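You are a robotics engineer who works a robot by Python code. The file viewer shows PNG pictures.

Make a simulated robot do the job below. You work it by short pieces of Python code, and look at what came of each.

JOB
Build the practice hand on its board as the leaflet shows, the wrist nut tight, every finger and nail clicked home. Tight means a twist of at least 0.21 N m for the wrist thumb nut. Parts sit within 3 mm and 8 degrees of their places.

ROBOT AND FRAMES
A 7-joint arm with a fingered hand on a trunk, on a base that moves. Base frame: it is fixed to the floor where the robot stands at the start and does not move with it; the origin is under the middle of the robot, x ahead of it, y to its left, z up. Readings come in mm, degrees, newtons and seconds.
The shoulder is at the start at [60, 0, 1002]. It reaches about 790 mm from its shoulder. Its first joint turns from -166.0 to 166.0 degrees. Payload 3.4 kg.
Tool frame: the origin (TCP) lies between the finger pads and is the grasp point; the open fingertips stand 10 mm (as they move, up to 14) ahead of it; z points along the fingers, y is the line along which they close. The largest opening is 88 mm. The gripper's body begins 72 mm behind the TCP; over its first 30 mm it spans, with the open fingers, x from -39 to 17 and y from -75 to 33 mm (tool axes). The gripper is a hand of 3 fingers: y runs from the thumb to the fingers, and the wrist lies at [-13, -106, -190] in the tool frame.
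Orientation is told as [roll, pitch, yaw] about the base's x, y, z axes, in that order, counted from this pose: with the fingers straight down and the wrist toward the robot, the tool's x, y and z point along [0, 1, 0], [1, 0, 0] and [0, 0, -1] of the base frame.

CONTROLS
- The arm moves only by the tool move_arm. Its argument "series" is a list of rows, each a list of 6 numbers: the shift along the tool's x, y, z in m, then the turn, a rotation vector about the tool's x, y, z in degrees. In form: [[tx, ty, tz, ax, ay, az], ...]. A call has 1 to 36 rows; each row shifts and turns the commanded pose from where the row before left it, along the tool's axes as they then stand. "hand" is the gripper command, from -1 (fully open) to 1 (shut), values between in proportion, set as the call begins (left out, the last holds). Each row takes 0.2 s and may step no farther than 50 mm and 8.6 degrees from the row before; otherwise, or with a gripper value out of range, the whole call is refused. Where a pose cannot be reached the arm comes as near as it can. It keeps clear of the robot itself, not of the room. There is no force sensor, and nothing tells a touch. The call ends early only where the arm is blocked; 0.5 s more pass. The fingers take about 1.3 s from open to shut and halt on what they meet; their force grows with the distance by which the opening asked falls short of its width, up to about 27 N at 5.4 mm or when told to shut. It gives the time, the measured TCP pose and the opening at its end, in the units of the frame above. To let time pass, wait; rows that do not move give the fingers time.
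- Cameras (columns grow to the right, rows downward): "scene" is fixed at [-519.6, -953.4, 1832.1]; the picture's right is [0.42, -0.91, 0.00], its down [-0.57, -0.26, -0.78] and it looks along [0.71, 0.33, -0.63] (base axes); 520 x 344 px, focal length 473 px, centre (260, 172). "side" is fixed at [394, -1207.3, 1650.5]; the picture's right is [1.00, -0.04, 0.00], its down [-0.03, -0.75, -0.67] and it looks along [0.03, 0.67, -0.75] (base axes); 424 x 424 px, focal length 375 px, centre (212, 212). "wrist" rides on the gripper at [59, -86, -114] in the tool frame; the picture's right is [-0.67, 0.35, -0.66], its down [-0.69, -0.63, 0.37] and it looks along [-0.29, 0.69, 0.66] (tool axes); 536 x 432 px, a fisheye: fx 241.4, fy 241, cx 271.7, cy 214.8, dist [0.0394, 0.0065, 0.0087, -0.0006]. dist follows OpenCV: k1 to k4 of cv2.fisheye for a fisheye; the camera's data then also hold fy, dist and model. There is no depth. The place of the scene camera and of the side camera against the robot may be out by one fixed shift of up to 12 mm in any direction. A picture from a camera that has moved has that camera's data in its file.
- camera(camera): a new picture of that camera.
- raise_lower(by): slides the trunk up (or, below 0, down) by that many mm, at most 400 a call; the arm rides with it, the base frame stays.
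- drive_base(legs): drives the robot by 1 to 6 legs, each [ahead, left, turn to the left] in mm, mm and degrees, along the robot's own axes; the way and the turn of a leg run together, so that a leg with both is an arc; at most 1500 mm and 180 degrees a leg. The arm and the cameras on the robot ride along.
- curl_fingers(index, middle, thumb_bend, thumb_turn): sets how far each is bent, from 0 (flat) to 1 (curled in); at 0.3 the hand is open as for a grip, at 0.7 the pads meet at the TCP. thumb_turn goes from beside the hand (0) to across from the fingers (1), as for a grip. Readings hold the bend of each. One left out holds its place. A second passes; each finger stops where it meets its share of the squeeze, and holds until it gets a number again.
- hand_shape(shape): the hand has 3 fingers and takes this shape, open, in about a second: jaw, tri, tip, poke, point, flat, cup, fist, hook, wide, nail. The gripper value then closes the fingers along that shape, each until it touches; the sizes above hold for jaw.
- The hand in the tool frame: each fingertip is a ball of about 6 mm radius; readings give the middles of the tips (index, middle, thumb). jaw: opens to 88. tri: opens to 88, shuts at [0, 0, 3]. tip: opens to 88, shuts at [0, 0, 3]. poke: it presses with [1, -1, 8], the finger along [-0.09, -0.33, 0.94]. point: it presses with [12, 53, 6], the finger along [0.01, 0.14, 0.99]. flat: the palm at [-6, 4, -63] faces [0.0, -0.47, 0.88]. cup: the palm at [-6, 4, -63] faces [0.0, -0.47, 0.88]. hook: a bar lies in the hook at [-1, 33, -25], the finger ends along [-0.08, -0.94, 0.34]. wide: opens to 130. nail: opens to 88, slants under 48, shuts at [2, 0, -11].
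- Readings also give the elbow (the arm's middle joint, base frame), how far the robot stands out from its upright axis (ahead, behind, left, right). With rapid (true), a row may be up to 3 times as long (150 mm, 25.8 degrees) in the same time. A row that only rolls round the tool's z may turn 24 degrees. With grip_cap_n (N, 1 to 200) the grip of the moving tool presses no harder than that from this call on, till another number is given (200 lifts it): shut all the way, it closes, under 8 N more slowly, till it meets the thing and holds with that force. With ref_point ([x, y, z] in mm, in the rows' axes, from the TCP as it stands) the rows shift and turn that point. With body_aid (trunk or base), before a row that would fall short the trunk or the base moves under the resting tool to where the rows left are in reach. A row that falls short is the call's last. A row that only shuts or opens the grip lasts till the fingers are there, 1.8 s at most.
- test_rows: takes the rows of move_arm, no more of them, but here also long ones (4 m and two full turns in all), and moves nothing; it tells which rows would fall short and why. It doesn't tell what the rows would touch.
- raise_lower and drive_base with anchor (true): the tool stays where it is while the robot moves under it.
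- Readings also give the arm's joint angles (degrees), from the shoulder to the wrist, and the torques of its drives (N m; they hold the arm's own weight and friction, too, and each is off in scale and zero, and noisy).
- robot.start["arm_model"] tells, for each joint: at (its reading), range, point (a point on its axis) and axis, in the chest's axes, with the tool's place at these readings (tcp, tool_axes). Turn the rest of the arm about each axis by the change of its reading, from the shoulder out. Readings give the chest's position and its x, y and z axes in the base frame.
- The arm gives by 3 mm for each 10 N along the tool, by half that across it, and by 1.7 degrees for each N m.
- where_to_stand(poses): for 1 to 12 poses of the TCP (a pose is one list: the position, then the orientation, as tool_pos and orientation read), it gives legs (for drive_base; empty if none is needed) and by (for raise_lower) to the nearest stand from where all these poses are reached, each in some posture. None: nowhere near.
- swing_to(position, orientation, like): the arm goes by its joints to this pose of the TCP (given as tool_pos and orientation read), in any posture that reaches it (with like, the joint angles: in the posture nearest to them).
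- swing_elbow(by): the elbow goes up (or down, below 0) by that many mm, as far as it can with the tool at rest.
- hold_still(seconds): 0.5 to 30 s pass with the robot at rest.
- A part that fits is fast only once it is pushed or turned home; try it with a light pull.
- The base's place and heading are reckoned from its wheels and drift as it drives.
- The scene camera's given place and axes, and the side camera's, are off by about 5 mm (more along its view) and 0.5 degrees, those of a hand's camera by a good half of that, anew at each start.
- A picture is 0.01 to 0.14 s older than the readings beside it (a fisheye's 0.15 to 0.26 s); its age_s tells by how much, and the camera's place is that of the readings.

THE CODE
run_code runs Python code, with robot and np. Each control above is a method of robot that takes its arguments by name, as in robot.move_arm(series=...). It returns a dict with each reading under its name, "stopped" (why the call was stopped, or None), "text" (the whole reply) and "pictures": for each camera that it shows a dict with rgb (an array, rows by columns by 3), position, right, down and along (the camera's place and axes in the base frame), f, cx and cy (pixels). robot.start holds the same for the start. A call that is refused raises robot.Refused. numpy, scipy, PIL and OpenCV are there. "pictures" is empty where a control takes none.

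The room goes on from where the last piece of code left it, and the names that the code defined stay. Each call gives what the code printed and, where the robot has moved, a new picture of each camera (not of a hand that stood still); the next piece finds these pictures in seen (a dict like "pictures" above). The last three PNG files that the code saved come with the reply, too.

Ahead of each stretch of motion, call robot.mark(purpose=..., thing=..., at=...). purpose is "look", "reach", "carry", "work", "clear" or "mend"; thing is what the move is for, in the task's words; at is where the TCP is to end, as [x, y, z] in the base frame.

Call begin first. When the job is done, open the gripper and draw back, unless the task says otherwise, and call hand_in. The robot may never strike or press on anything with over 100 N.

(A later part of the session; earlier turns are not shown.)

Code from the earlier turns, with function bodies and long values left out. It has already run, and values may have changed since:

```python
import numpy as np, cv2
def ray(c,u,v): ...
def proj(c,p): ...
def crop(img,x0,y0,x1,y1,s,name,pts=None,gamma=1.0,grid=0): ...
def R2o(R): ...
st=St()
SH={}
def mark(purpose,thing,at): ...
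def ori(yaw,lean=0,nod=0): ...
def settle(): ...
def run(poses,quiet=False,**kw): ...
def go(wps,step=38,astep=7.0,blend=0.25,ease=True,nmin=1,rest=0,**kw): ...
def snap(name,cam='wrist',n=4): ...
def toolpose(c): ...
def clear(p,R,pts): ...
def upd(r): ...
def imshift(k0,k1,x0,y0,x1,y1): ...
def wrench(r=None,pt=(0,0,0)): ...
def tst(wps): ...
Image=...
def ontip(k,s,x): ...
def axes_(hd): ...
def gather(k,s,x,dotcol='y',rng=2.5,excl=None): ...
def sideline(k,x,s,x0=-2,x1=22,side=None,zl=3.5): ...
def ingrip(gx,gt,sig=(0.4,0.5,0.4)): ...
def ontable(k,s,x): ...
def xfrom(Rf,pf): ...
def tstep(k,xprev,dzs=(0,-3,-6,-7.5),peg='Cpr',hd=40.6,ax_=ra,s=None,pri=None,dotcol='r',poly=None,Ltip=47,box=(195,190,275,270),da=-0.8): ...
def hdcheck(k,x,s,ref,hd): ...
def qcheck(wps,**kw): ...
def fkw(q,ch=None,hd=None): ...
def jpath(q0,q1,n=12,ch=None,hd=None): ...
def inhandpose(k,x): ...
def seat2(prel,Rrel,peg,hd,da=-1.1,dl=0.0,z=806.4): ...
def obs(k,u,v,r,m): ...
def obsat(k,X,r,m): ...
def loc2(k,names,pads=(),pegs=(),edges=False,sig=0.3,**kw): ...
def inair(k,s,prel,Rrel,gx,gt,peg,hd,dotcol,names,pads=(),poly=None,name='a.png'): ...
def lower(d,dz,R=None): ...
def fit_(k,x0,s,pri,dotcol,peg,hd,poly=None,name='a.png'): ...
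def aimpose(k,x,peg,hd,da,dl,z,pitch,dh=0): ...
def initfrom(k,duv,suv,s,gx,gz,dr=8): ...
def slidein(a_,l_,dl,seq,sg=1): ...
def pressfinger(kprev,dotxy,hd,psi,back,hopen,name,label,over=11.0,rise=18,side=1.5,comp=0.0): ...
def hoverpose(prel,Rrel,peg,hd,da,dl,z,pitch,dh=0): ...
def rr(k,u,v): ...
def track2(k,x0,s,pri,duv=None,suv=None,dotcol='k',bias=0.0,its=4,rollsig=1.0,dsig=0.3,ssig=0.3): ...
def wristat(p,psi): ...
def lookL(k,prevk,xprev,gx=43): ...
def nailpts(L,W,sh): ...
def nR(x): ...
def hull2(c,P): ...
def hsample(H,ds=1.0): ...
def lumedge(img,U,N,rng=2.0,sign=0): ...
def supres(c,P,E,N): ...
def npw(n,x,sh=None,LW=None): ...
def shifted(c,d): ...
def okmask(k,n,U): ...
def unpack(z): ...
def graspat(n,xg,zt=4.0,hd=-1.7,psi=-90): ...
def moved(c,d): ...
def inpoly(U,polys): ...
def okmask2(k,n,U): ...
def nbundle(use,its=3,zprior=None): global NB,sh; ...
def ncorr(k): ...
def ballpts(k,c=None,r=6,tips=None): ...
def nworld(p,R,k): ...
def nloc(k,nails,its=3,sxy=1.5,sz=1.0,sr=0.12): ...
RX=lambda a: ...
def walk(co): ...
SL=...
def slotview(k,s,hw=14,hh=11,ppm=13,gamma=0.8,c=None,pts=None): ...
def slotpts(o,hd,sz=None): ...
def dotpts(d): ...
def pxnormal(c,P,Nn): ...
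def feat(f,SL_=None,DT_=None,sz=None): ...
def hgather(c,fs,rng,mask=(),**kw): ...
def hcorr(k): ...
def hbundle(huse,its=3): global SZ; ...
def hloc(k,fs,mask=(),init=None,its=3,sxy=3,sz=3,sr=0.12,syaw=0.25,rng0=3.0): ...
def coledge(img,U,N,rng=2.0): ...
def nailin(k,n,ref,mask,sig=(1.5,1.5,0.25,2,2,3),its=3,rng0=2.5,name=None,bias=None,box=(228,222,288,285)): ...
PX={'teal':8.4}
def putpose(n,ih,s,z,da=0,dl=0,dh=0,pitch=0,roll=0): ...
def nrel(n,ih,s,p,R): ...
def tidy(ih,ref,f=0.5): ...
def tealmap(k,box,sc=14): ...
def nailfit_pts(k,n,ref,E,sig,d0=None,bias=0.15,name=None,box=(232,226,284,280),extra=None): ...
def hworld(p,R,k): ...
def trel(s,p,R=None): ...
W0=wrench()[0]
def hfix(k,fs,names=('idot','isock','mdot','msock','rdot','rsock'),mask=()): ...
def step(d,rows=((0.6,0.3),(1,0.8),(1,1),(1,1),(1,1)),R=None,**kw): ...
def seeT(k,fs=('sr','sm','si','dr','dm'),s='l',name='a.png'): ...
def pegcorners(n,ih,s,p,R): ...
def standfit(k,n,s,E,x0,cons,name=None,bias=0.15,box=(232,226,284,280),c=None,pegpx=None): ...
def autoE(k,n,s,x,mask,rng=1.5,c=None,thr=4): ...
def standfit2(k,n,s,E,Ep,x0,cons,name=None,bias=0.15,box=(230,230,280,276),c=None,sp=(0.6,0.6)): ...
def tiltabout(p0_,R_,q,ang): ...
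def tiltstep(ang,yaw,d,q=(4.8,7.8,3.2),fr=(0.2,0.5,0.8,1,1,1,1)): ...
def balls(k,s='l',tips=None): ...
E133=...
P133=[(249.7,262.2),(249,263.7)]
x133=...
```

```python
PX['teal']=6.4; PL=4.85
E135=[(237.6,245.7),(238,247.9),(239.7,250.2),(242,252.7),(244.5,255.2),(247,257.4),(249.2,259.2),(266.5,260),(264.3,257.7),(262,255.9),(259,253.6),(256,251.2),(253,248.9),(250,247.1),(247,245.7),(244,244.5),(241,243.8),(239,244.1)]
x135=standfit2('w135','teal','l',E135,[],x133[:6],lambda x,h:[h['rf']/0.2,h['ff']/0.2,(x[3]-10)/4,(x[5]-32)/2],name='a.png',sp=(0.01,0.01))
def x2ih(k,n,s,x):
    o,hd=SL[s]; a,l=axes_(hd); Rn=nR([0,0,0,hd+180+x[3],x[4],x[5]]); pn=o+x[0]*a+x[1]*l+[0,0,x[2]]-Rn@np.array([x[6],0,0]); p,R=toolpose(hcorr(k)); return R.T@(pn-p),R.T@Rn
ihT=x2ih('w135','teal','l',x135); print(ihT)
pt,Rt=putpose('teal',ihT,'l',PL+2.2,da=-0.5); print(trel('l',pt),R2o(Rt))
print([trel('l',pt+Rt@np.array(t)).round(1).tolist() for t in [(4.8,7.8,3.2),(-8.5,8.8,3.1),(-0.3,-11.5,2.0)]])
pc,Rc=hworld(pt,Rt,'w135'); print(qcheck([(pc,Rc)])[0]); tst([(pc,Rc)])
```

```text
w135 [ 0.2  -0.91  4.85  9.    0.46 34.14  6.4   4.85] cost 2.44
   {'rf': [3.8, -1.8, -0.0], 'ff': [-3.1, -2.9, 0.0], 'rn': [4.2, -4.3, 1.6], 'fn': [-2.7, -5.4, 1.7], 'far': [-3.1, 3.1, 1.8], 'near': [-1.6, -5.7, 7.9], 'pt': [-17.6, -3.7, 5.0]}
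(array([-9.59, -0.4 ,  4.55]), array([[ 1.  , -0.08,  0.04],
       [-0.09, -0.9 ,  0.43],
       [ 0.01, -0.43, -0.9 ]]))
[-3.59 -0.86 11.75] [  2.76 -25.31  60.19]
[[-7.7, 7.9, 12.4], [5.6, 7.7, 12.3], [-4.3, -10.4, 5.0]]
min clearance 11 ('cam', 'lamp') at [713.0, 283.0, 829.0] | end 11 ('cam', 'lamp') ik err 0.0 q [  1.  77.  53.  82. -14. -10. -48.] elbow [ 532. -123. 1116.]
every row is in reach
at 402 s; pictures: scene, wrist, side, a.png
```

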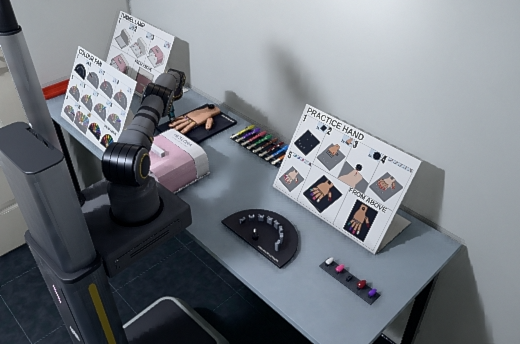

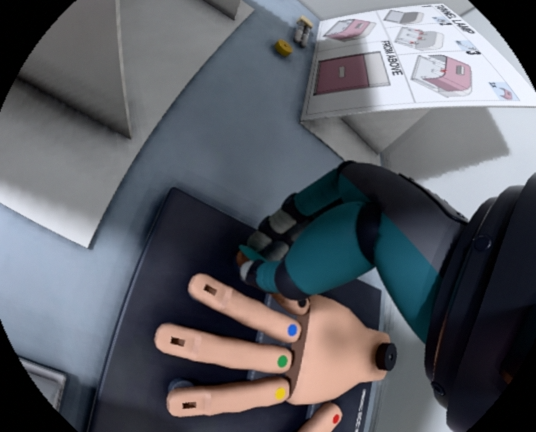

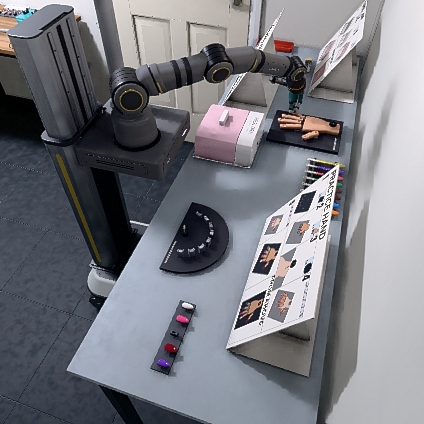

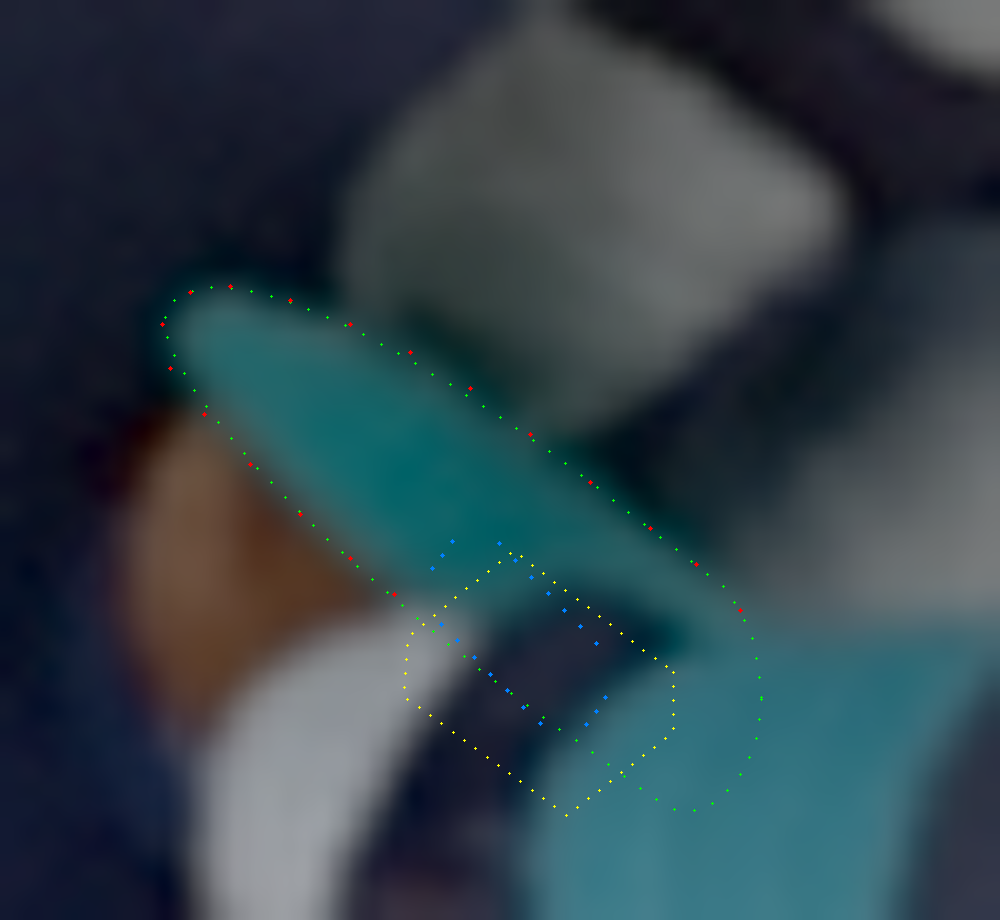

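```python
c=hcorr('w135'); p,R=toolpose(c)
def onx(u,v,x):
    d=R.T@np.array(ray(c,u,v)); o_=R.T@(c['position']-p); t=(x-o_[0])/d[0]; return np.round(o_+t*d,1),round(t,1)
for nm,u,v in (('tip',250,271),('link mid',266,276.5),('IP',288,277),('prox',330,245),('MCP',370,222)):
    print(nm,[onx(u,v,x) for x in (0,4,8)])
for rl in (0,5,8,11,14,17):
    pt,Rt=putpose('teal',ihT,'l',2.5,roll=rl); pc,Rc=hworld(pt,Rt,'w135'); print(rl,np.round(R2o(Rt),1),qcheck([(pc,Rc)])[0][:60],[trel('l',pt+Rt@np.array(t)).round(1).tolist() for t in [(-0.3,-11.5,2.0),(2,-28,-17),(0,8,3)]])
crop(SH['w135']['rgb'],225,190,400,320,6,'a.png',gamma=0.6,grid=10)
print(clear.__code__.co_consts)
```

```text
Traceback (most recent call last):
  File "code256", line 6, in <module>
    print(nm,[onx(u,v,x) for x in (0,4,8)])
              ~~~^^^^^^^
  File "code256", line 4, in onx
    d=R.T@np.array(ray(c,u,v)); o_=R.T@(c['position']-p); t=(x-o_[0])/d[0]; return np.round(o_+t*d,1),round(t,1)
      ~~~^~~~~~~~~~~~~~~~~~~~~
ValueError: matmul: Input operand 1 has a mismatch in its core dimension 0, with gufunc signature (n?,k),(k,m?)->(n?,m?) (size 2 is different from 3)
at 402 s; pictures: none, as the robot has not moved
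```

```python
def onx(u,v,x):
    d=R.T@np.array(ray(c,u,v)[1]); o_=R.T@(c['position']-p); t=(x-o_[0])/d[0]; return np.round(o_+t*d,1).tolist(),round(float(t),1)
for nm,u,v in (('tip',250,271),('link mid',266,276.5),('IP',288,277),('prox',330,245),('MCP',370,222)):
    print(nm,[onx(u,v,x) for x in (0,4,8)])
for rl in (0,5,8,11,14,17):
    pt,Rt=putpose('teal',ihT,'l',2.5,roll=rl); pc,Rc=hworld(pt,Rt,'w135'); print(rl,np.round(R2o(Rt),1),qcheck([(pc,Rc)])[0][:60],[trel('l',pt+Rt@np.array(t)).round(1).tolist() for t in [(-0.3,-11.5,2.0),(2,-28,-17),(0,8,3)]])
crop(SH['w135']['rgb'],225,190,400,320,6,'a.png',gamma=0.6,grid=10)
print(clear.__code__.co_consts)
```

```text
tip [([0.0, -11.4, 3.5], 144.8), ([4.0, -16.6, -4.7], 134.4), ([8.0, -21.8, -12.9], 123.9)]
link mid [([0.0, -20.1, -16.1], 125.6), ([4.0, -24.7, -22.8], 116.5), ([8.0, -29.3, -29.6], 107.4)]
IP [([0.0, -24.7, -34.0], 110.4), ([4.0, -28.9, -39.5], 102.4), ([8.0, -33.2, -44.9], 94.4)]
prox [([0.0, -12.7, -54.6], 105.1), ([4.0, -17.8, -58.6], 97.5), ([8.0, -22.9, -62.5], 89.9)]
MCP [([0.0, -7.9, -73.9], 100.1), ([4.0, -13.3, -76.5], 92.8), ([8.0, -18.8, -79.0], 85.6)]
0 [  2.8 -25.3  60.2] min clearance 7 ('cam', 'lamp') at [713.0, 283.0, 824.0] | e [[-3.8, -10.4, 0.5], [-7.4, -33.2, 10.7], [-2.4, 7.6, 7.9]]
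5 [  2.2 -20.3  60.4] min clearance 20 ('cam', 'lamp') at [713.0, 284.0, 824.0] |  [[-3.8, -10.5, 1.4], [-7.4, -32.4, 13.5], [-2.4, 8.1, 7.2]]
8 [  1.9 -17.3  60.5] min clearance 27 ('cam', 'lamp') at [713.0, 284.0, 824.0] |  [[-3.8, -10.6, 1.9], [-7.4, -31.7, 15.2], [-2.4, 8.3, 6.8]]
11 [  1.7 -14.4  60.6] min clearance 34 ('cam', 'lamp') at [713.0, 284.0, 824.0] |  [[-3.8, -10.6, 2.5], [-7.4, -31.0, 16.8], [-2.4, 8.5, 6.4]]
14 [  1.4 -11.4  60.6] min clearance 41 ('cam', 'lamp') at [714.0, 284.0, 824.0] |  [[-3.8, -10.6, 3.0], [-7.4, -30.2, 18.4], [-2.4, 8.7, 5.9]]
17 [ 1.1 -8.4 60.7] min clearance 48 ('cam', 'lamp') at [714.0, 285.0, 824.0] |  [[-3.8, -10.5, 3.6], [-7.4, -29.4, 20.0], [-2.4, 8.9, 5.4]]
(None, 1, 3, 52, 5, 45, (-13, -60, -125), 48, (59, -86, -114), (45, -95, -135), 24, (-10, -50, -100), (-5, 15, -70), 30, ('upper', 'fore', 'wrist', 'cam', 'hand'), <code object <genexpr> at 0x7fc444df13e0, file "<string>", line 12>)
at 402 s; pictures: a.png
```

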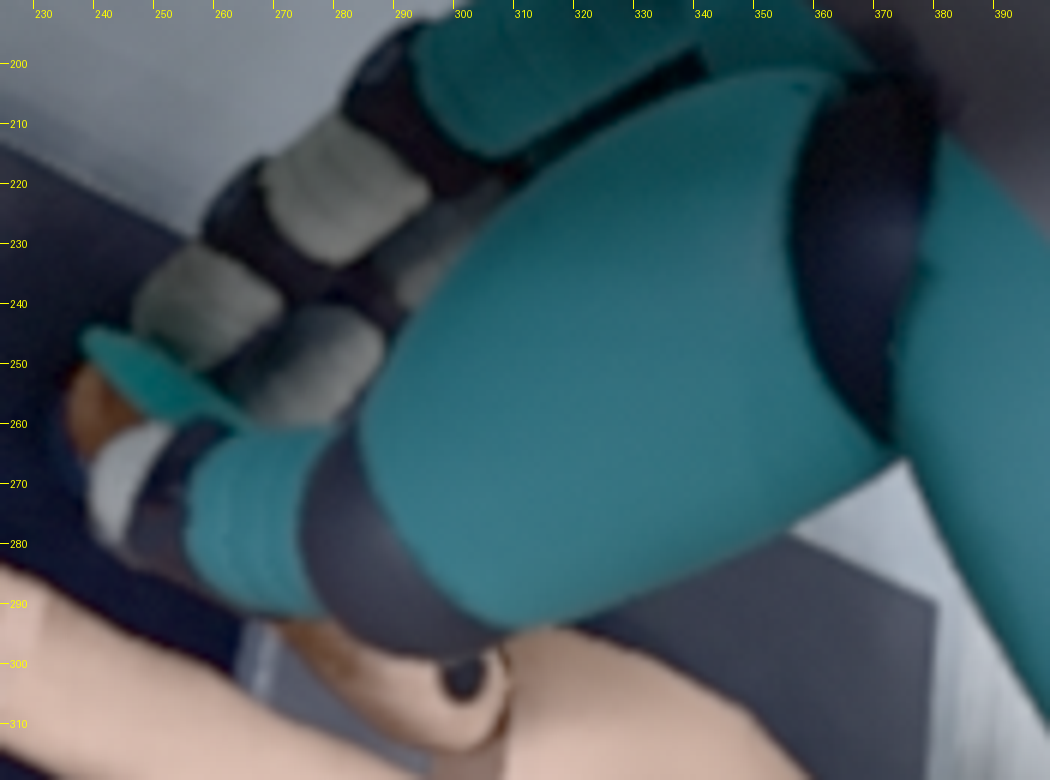

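```python
def nailpath(k,n,s,ih,xs,**kw):
    """xs: rows of (axial, lateral, height of the base, yaw, pitch, roll)"""
    ps=[]
    for x in xs:
        pt,Rt=putpose(n,ih,s,x[2],da=x[0],dl=x[1],dh=x[3],pitch=x[4],roll=x[5]); ps.append(hworld(pt,Rt,k))
    run(ps,**kw)
xa=x135[:6].copy(); xb=np.array([0,0.35,7.05,0,0,11.])
xs=[xa+[0,0,0.8,0,0,0],xa+(xb-xa)*0.08+[0,0,1.6,0,0,0]]+[xa+(xb-xa)*f+[0,0,h,0,0,0] for f,h in ((0.25,1.8),(0.47,1.5),(0.7,1.0),(0.88,0.5),(0.97,0.1),(1,0),(1,0),(1,0))]
mark('mend','teal nail',putpose('teal',ihT,'l',7.05,roll=11)[0])
nailpath('w135','teal','l',ihT,xs)
k='w136'; snap(k); print(st.r['fingertips'],st.r['width'],np.round(wrench()[0]-W0,1))
Image.fromarray(SH[k]['rgb'].astype(np.uint8)).resize((1072,864),Image.BICUBIC).save('c.png')
crop(SH[k]['rgb']*1.0,230,238,273,274,24,'a.png',gamma=0.55,grid=5)
print(imshift('w135',k,243,268,275,286),imshift('w135',k,252,226,275,243),imshift('w135',k,243,246,258,258))
```

```text
t 403.8 stop None p [714.96 283.27 829.65] o [  1.7 -14.   60.8] w 4.8 fingers bend [0.67, 0.68, 0.67, 1.0]
   q [-13.1  66.7  36.9  75.5  -1.3   1.5 -41.5] elbow [ 513.67  -71.12 1156.2 ] base [ 213.97 -151.71] 0.2 chest z 1077.1 tq [0.03, -11.87, 3.74, -4.11, 0.01, -0.36, 0.03]
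   read-cmd [ 1.34 -1.17  0.88] [-0.19 -0.02 -0.08]
[[4.8, 7.8, 4.6], [-8.1, 8.8, 3.1], [0.5, -10.9, 2.4]] 4.8 [-2.7 -1.8  0.5]
(array([ 0.87, -2.87]), 0.961) (array([1.81, 1.9 ]), 0.858) (array([-0.93,  0.58]), 0.623)
at 404 s; pictures: scene, wrist, side, c.png, a.png
```

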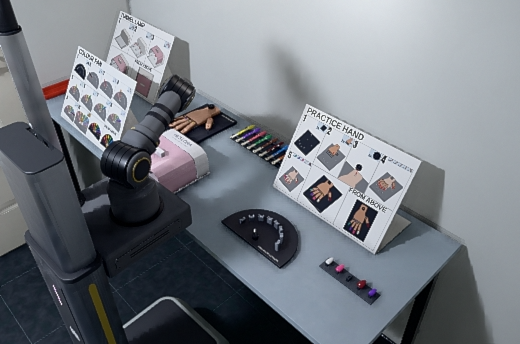

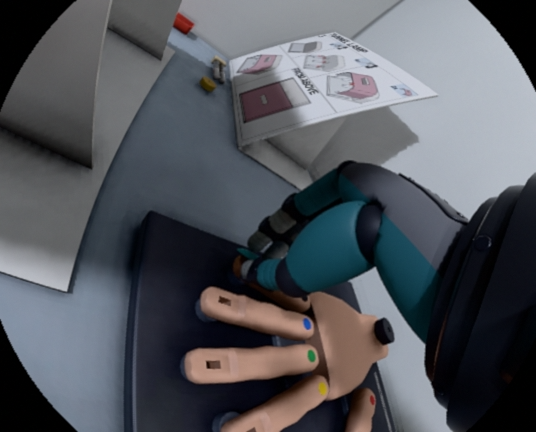

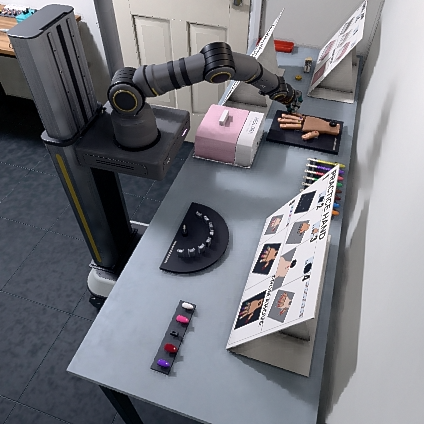

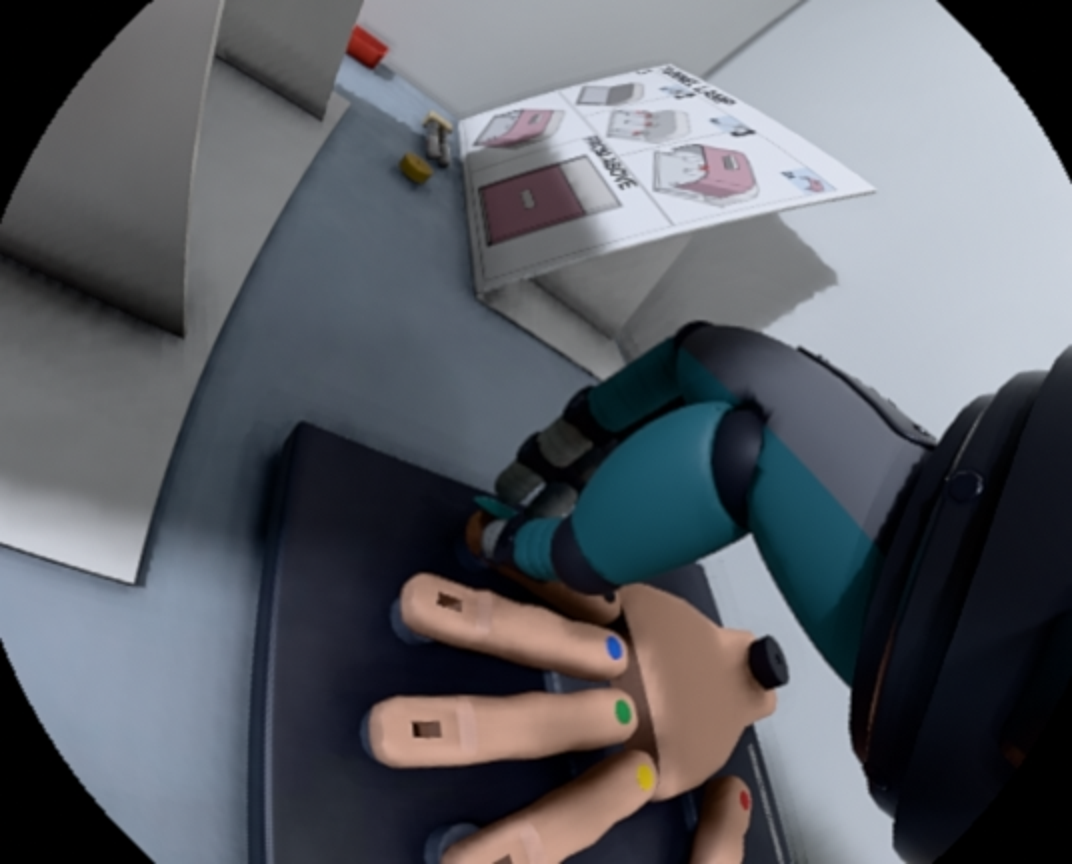

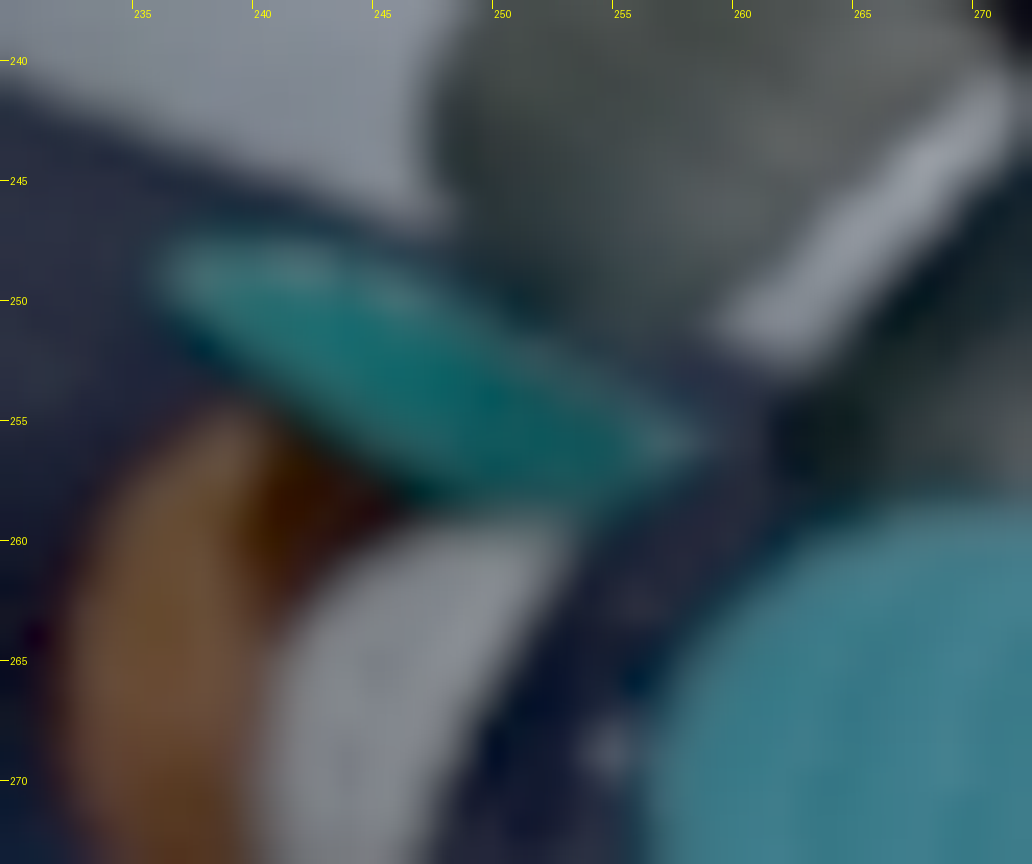

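```python
k='w136'
p,R=hfix(k,['sr','sm','dr','dm'],names=('idot','mdot','msock','rdot','rsock')); print(trel('l',p))
TI=[(4.8,7.5,3.2),(-8.5,8.3,3.1),(0,-10,2.3)]; print(balls(k,tips=TI))
E136=[(235.8,248.4),(236.6,250.4),(238.5,252),(241,254),(243.5,255.7),(246,257.3),(237.5,247.1),(240,246.8),(243,247.2),(246,248.4),(249,250.1),(252,252),(255,253.7),(258,255.2)]
for zz in (2,1,0,-1,-2):
    x=standfit2(k,'teal','l',E136,[],[0,0,5,0,0,20],lambda x,h:[(min(h['rf'],h['ff'])-zz)/0.1,x[4]/8,x[3]/10],name='a.png' if zz==0 else None,sp=(0.01,0.01))
crop(SH[k]['rgb']*1.0,220,226,300,300,13,'b.png',gamma=0.45,grid=5,pts=np.vstack([proj(hcorr(k),feat('sl')[0]),ballpts(k,hcorr(k),tips=TI)]))
```

```text
hloc w136 [ 0.62  0.18 -0.44 -0.01 -0.16 -0.06] rms 0.52 tool [713.65 285.19 828.6 ] [  1.61 -14.16  60.59] [20, 20, 20, 20]
[-3.22  1.04 10.53]
[[-7.4, 9.5, 9.4], [6.0, 9.1, 9.3], [-4.1, -8.0, 5.9]]
w136 [-1.14 -1.58  7.13  4.54 -2.27 27.19  6.4   4.85] cost 3.17
   {'rf': [2.6, -2.2, 2.3], 'ff': [-4.4, -2.7, 2.0], 'rn': [2.8, -4.8, 3.6], 'fn': [-4.2, -5.4, 3.4], 'far': [-4.0, 3.0, 4.6], 'near': [-3.4, -6.6, 9.5], 'pt': [-19.1, -3.0, 6.4]}
w136 [-0.65 -0.42  6.14  4.82 -2.33 27.09  6.4   4.85] cost 3.14
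   {'rf': [3.1, -1.0, 1.3], 'ff': [-3.9, -1.6, 1.0], 'rn': [3.3, -3.6, 2.6], 'fn': [-3.7, -4.2, 2.4], 'far': [-3.5, 4.1, 3.6], 'near': [-2.9, -5.4, 8.5], 'pt': [-18.6, -1.9, 5.4]}
w136 [-0.14  0.71  5.15  4.94 -2.38 26.83  6.4   4.85] cost 3.11
   {'rf': [3.6, 0.2, 0.3], 'ff': [-3.4, -0.4, -0.0], 'rn': [3.8, -2.5, 1.6], 'fn': [-3.2, -3.1, 1.4], 'far': [-3.0, 5.3, 2.6], 'near': [-2.4, -4.3, 7.5], 'pt': [-18.1, -0.8, 4.4]}
w136 [ 0.35  1.83  4.15  5.08 -2.38 26.75  6.4   4.85] cost 3.09
   {'rf': [4.1, 1.3, -0.7], 'ff': [-2.9, 0.7, -1.0], 'rn': [4.3, -1.4, 0.6], 'fn': [-2.7, -2.0, 0.4], 'far': [-2.6, 6.4, 1.6], 'near': [-1.9, -3.2, 6.5], 'pt': [-17.6, 0.2, 3.4]}
w136 [ 0.88  2.95  3.17  4.95 -2.64 26.43  6.4   4.85] cost 3.09
   {'rf': [4.7, 2.5, -1.7], 'ff': [-2.3, 1.9, -2.0], 'rn': [4.8, -0.2, -0.3], 'fn': [-2.1, -0.8, -0.7], 'far': [-2.0, 7.5, 0.7], 'near': [-1.4, -2.1, 5.4], 'pt': [-17.1, 1.4, 2.3]}
at 404 s; pictures: a.png, b.png
```

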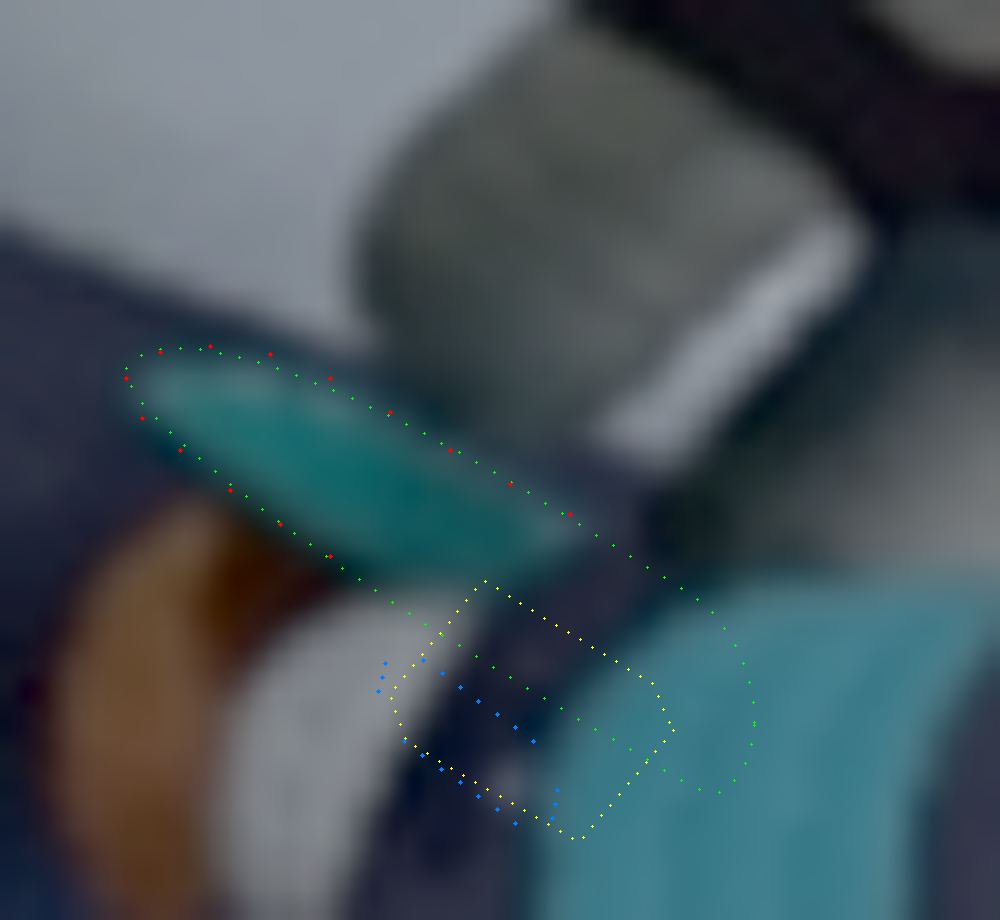

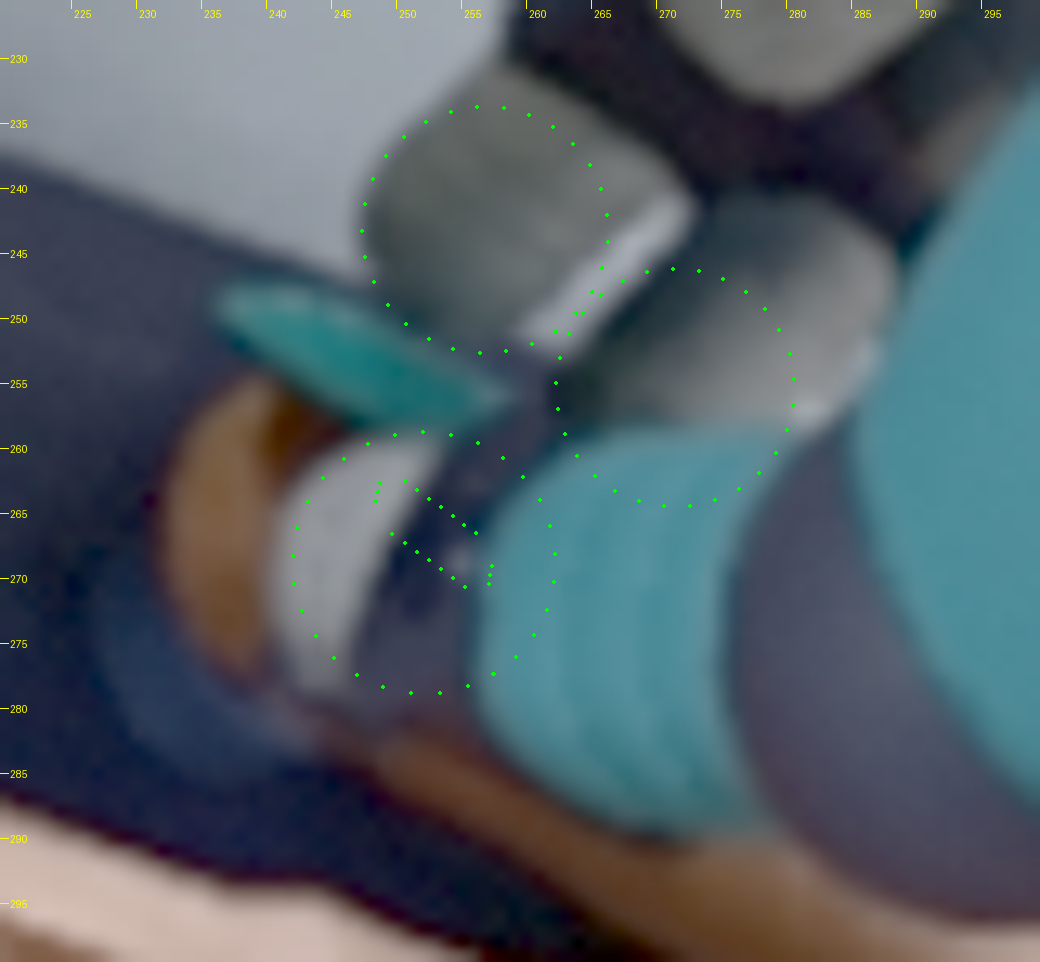

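```python
upd(robot.curl_fingers(thumb_bend=0.622)); settle(); print(st.r['bend'])
k='w137'; snap(k); print(st.r['fingertips'],st.r['width'],np.round(wrench()[0]-W0,1))
p,R=hfix(k,['sr','sm','dr','dm'],names=('idot','mdot','msock','rdot','rsock')); print(trel('l',p))
crop(SH[k]['rgb']*1.0,229,241,272,277,24,'a.png',gamma=0.55,grid=5)
crop(SH[k]['rgb']*1.0,220,226,300,300,13,'b.png',gamma=0.45,grid=5,pts=proj(hcorr(k),feat('sl')[0]))
```

```text
[0.67, 0.68, 0.63, 1.0]
[[4.8, 7.8, 4.6], [-8.1, 8.8, 3.1], [-1.2, -16.4, 4.1]] 9.5 [-1.9 -1.5  0.6]
hloc w137 [ 0.45  0.17 -0.31 -0.02 -0.02 -0.02] rms 0.52 tool [714.17 284.92 829.24] [  1.68 -14.14  60.65] [20, 20, 20, 20]
[-2.63  1.   11.18]
at 405 s; pictures: scene, wrist, side, a.png, b.png
```

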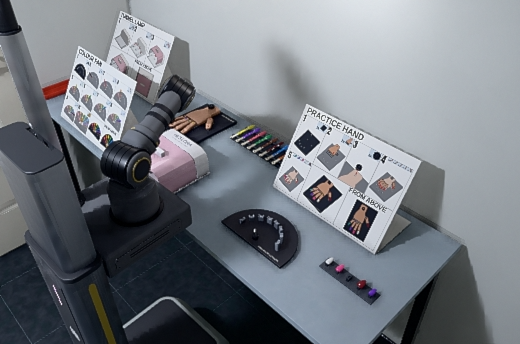

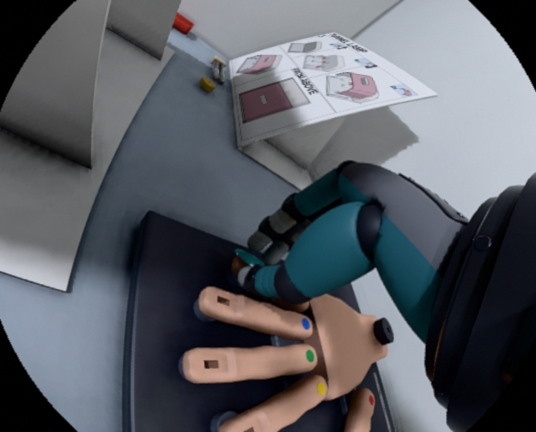

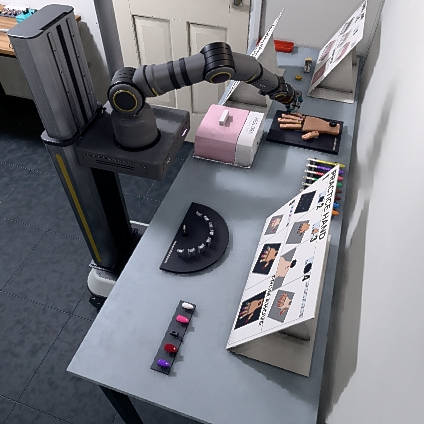

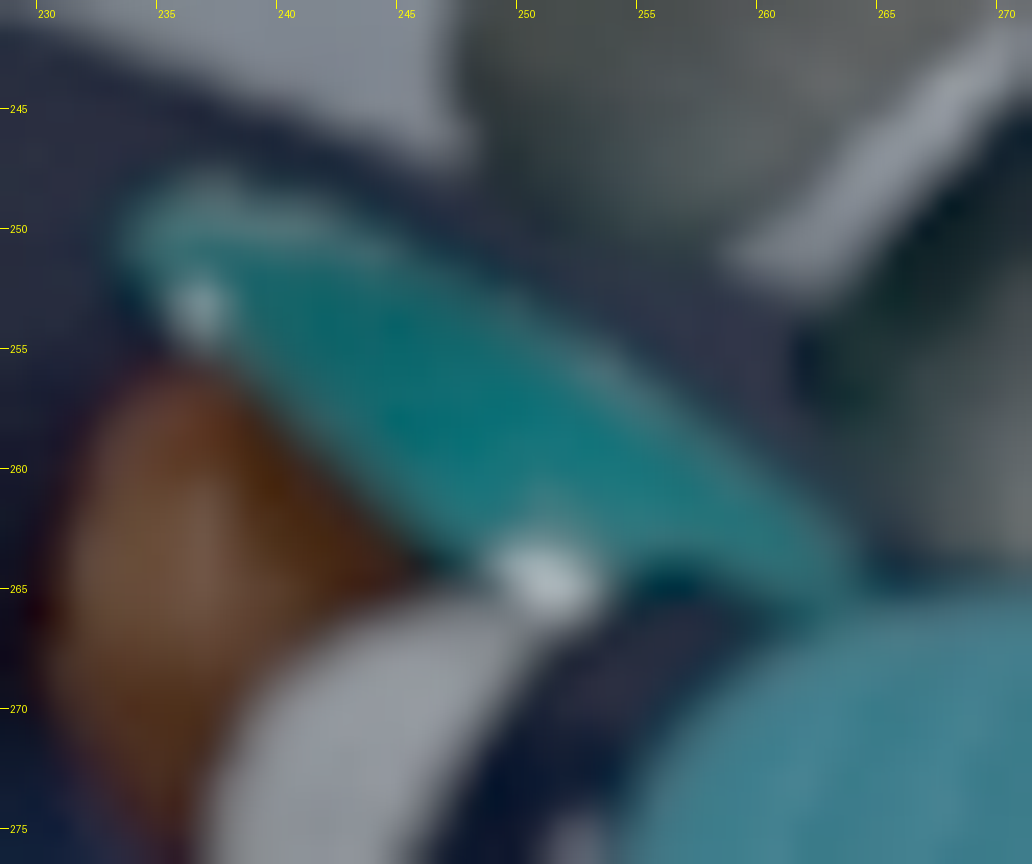

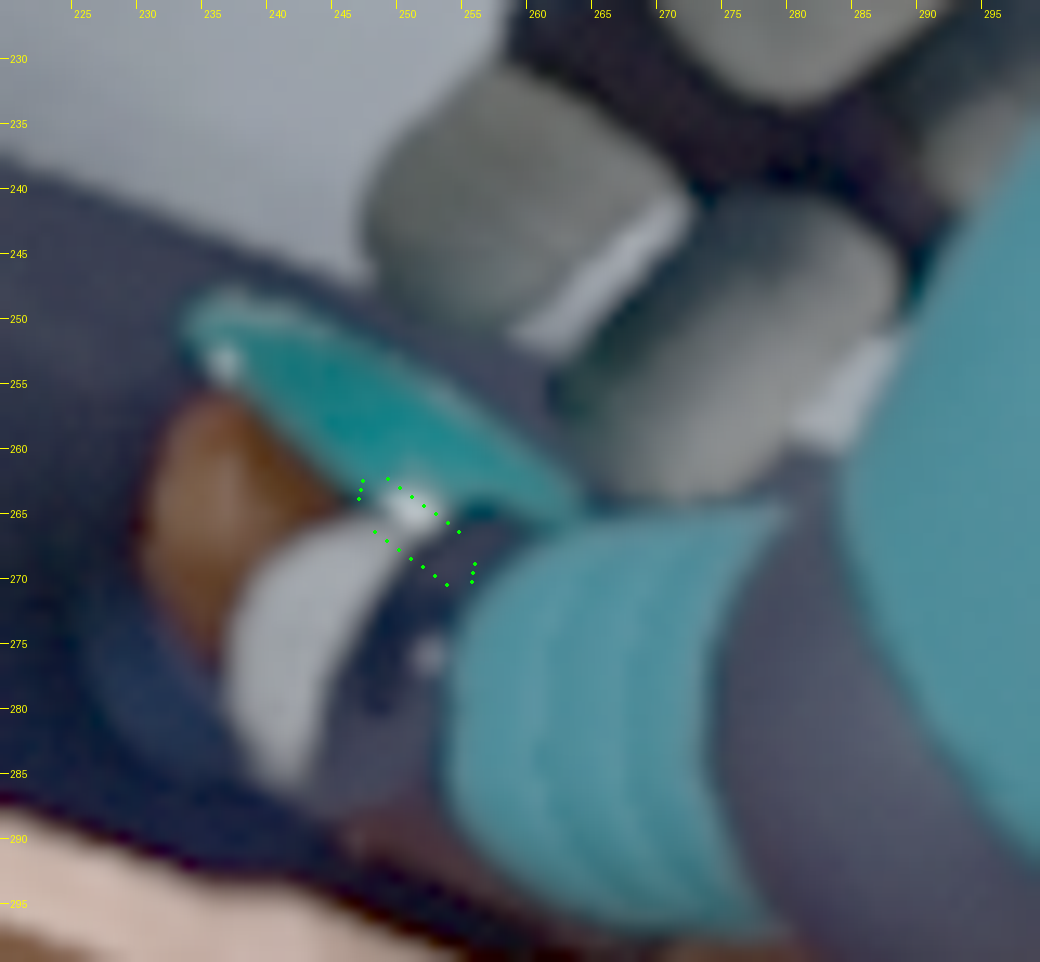

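```python
E137=[(233.5,250),(234,252.2),(236,254.6),(238.5,256.8),(241,259.1),(243.5,261.3),(246,263.3),(235,248.3),(237.5,247.5),(240,248.1),(243,249.3),(246,250.8),(249,252.5),(252,254.3),(255,256.2),(258,258.3),(261,260.5),(263.3,262.5),(264.2,264.3)]
for zz in (1,0,-1,-2,-3,-4):
    x=standfit2('w137','teal','l',E137,[],[0,0,5,0,0,15],lambda x,h:[(min(h['rf'],h['ff'])-zz)/0.1,x[4]/8,x[3]/6],name='a.png' if zz==-1 else None,sp=(0.01,0.01))
print(balls('w137',tips=[(4.8,7.5,3.2),(-8.5,8.3,3.1),(-0.7,-16.5,2.5)]))
```

```text
w137 [-1.13 -2.86  6.11  2.71 -0.7  14.4   6.4   4.85] cost 2.13
   {'rf': [2.4, -2.4, 1.1], 'ff': [-4.6, -2.8, 1.0], 'rn': [2.6, -5.4, 1.8], 'fn': [-4.4, -5.7, 1.8], 'far': [-4.0, 2.2, 4.7], 'near': [-3.5, -8.2, 7.4], 'pt': [-19.1, -3.7, 5.9]}
w137 [-0.49 -1.82  5.16  1.64 -1.65 13.64  6.4   4.85] cost 2.04
   {'rf': [3.1, -1.4, 0.2], 'ff': [-3.8, -1.6, -0.0], 'rn': [3.2, -4.3, 0.9], 'fn': [-3.8, -4.5, 0.7], 'far': [-3.2, 3.3, 3.8], 'near': [-3.0, -7.1, 6.4], 'pt': [-18.5, -2.3, 4.6]}
w137 [ 0.11 -0.75  4.21  0.77 -2.56 13.06  6.4   4.85] cost 1.98
   {'rf': [3.8, -0.3, -0.7], 'ff': [-3.2, -0.4, -1.0], 'rn': [3.8, -3.3, -0.0], 'fn': [-3.2, -3.4, -0.3], 'far': [-2.5, 4.4, 2.9], 'near': [-2.5, -6.0, 5.3], 'pt': [-17.9, -1.0, 3.4]}
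w137 [ 0.71  0.31  3.26 -0.13 -3.49 12.5   6.4   4.85] cost 1.98
   {'rf': [4.5, 0.7, -1.6], 'ff': [-2.5, 0.7, -2.0], 'rn': [4.5, -2.2, -0.9], 'fn': [-2.5, -2.2, -1.4], 'far': [-1.8, 5.6, 1.9], 'near': [-2.0, -4.9, 4.3], 'pt': [-17.3, 0.4, 2.2]}
w137 [ 1.29  1.39  2.31 -0.88 -4.32 11.91  6.4   4.85] cost 2.04
   {'rf': [5.2, 1.8, -2.5], 'ff': [-1.8, 1.9, -3.0], 'rn': [5.1, -1.1, -1.8], 'fn': [-1.9, -1.0, -2.4], 'far': [-1.1, 6.7, 1.0], 'near': [-1.5, -3.8, 3.2], 'pt': [-16.7, 1.7, 1.0]}
w137 [ 1.89  2.47  1.35 -1.72 -5.2  11.24  6.4   4.85] cost 2.18
   {'rf': [5.8, 2.9, -3.4], 'ff': [-1.1, 3.1, -4.0], 'rn': [5.7, -0.1, -2.8], 'fn': [-1.3, 0.1, -3.4], 'far': [-0.4, 7.8, 0.1], 'near': [-1.0, -2.7, 2.2], 'pt': [-16.0, 3.0, -0.3]}
[[-6.8, 9.4, 10.0], [6.5, 9.1, 10.0], [-3.4, -14.4, 4.7]]
at 405 s; pictures: a.png
```

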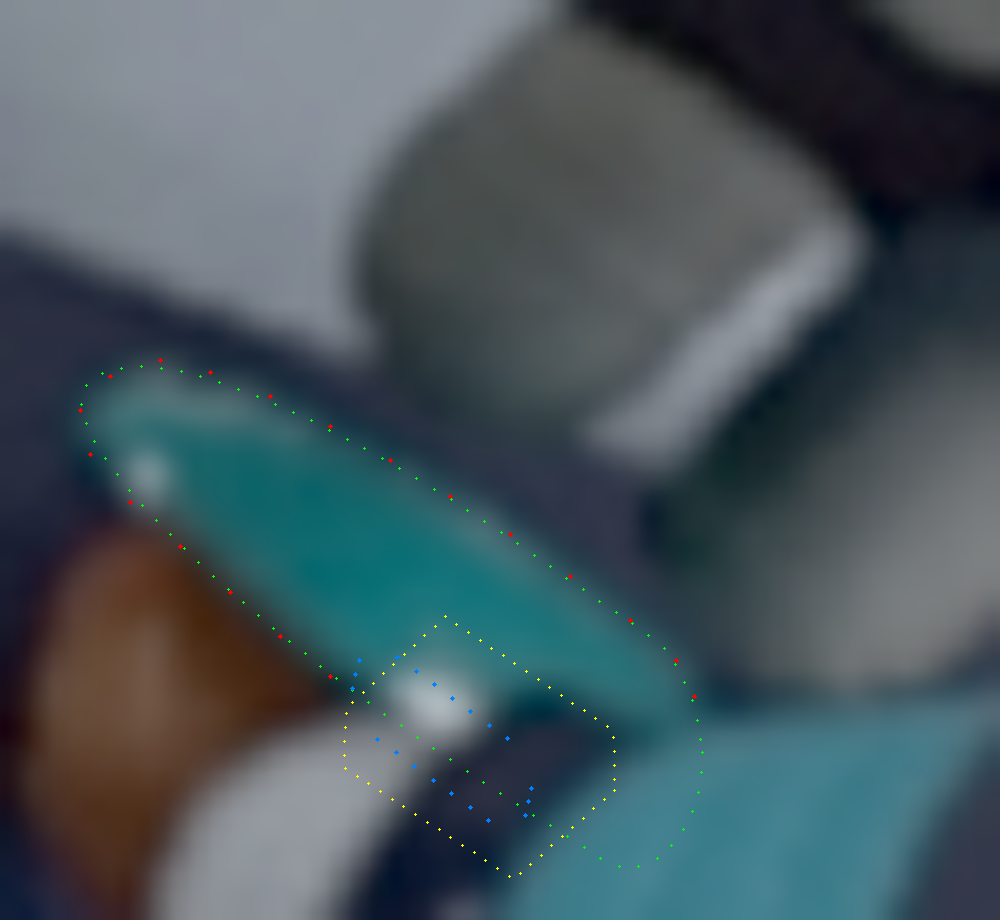

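```python
o,hd=SL['l']; a,l=axes_(hd)
Rp=ori(60); pp=o+[0,0,27]-Rp@np.array([1.5,1,0])
pc,Rc=hworld(pp,Rp,'w137')
mark('clear','teal nail',pp)
go([(st.cp+[0,0,9]-0.5*l,None),(pc,Rc)],step=8,astep=6)
upd(robot.hand_shape(shape='poke')); print(st.r['fingertips'],st.r['bend'])
k='w138'; snap(k)
p,R=hfix(k,['sr','sm','si','dr','dm']); print(trel('l',p))
Image.fromarray(SH[k]['rgb'].astype(np.uint8)).resize((1072,864),Image.BICUBIC).save('b.png')
crop(SH[k]['rgb']*1.0,210,230,290,300,13,'a.png',gamma=0.5,grid=5,pts=proj(hcorr(k),feat('sl')[0]))
```

```text
t 406.8 stop None p [717.59 280.39 846.55] o [ 0.3 -0.4 59.9] w 9.9 fingers bend [0.67, 0.68, 0.62, 1.0]
   q [-30.3  61.5  15.   63.    6.5  22.1 -30.8] elbow [ 478.04  -19.6  1173.7 ] base [ 213.97 -151.71] 0.2 chest z 1076.0 tq [-0.54, -13.14, 1.41, -5.25, 0.06, -0.43, 0.06]
   read-cmd [ 1.18 -0.44  1.96] [ 0.4  -0.09 -0.29]
[[0.6, 13.8, 6.2], [-8.2, -2.7, -35.4], [27.6, 35.5, -25.8]] [0.58, 0.89, 0.0, 0.05]
hloc w138 [ 0.02 -0.01 -0.08 -0.05 -0.03 -0.02] rms 0.41 tool [716.92 281.12 844.72] [ 0.2  -0.42 59.78] [20, 20, 20, 20, 20]
[ 1.43 -1.33 26.65]
at 408 s; pictures: scene, wrist, side, b.png, a.png
```

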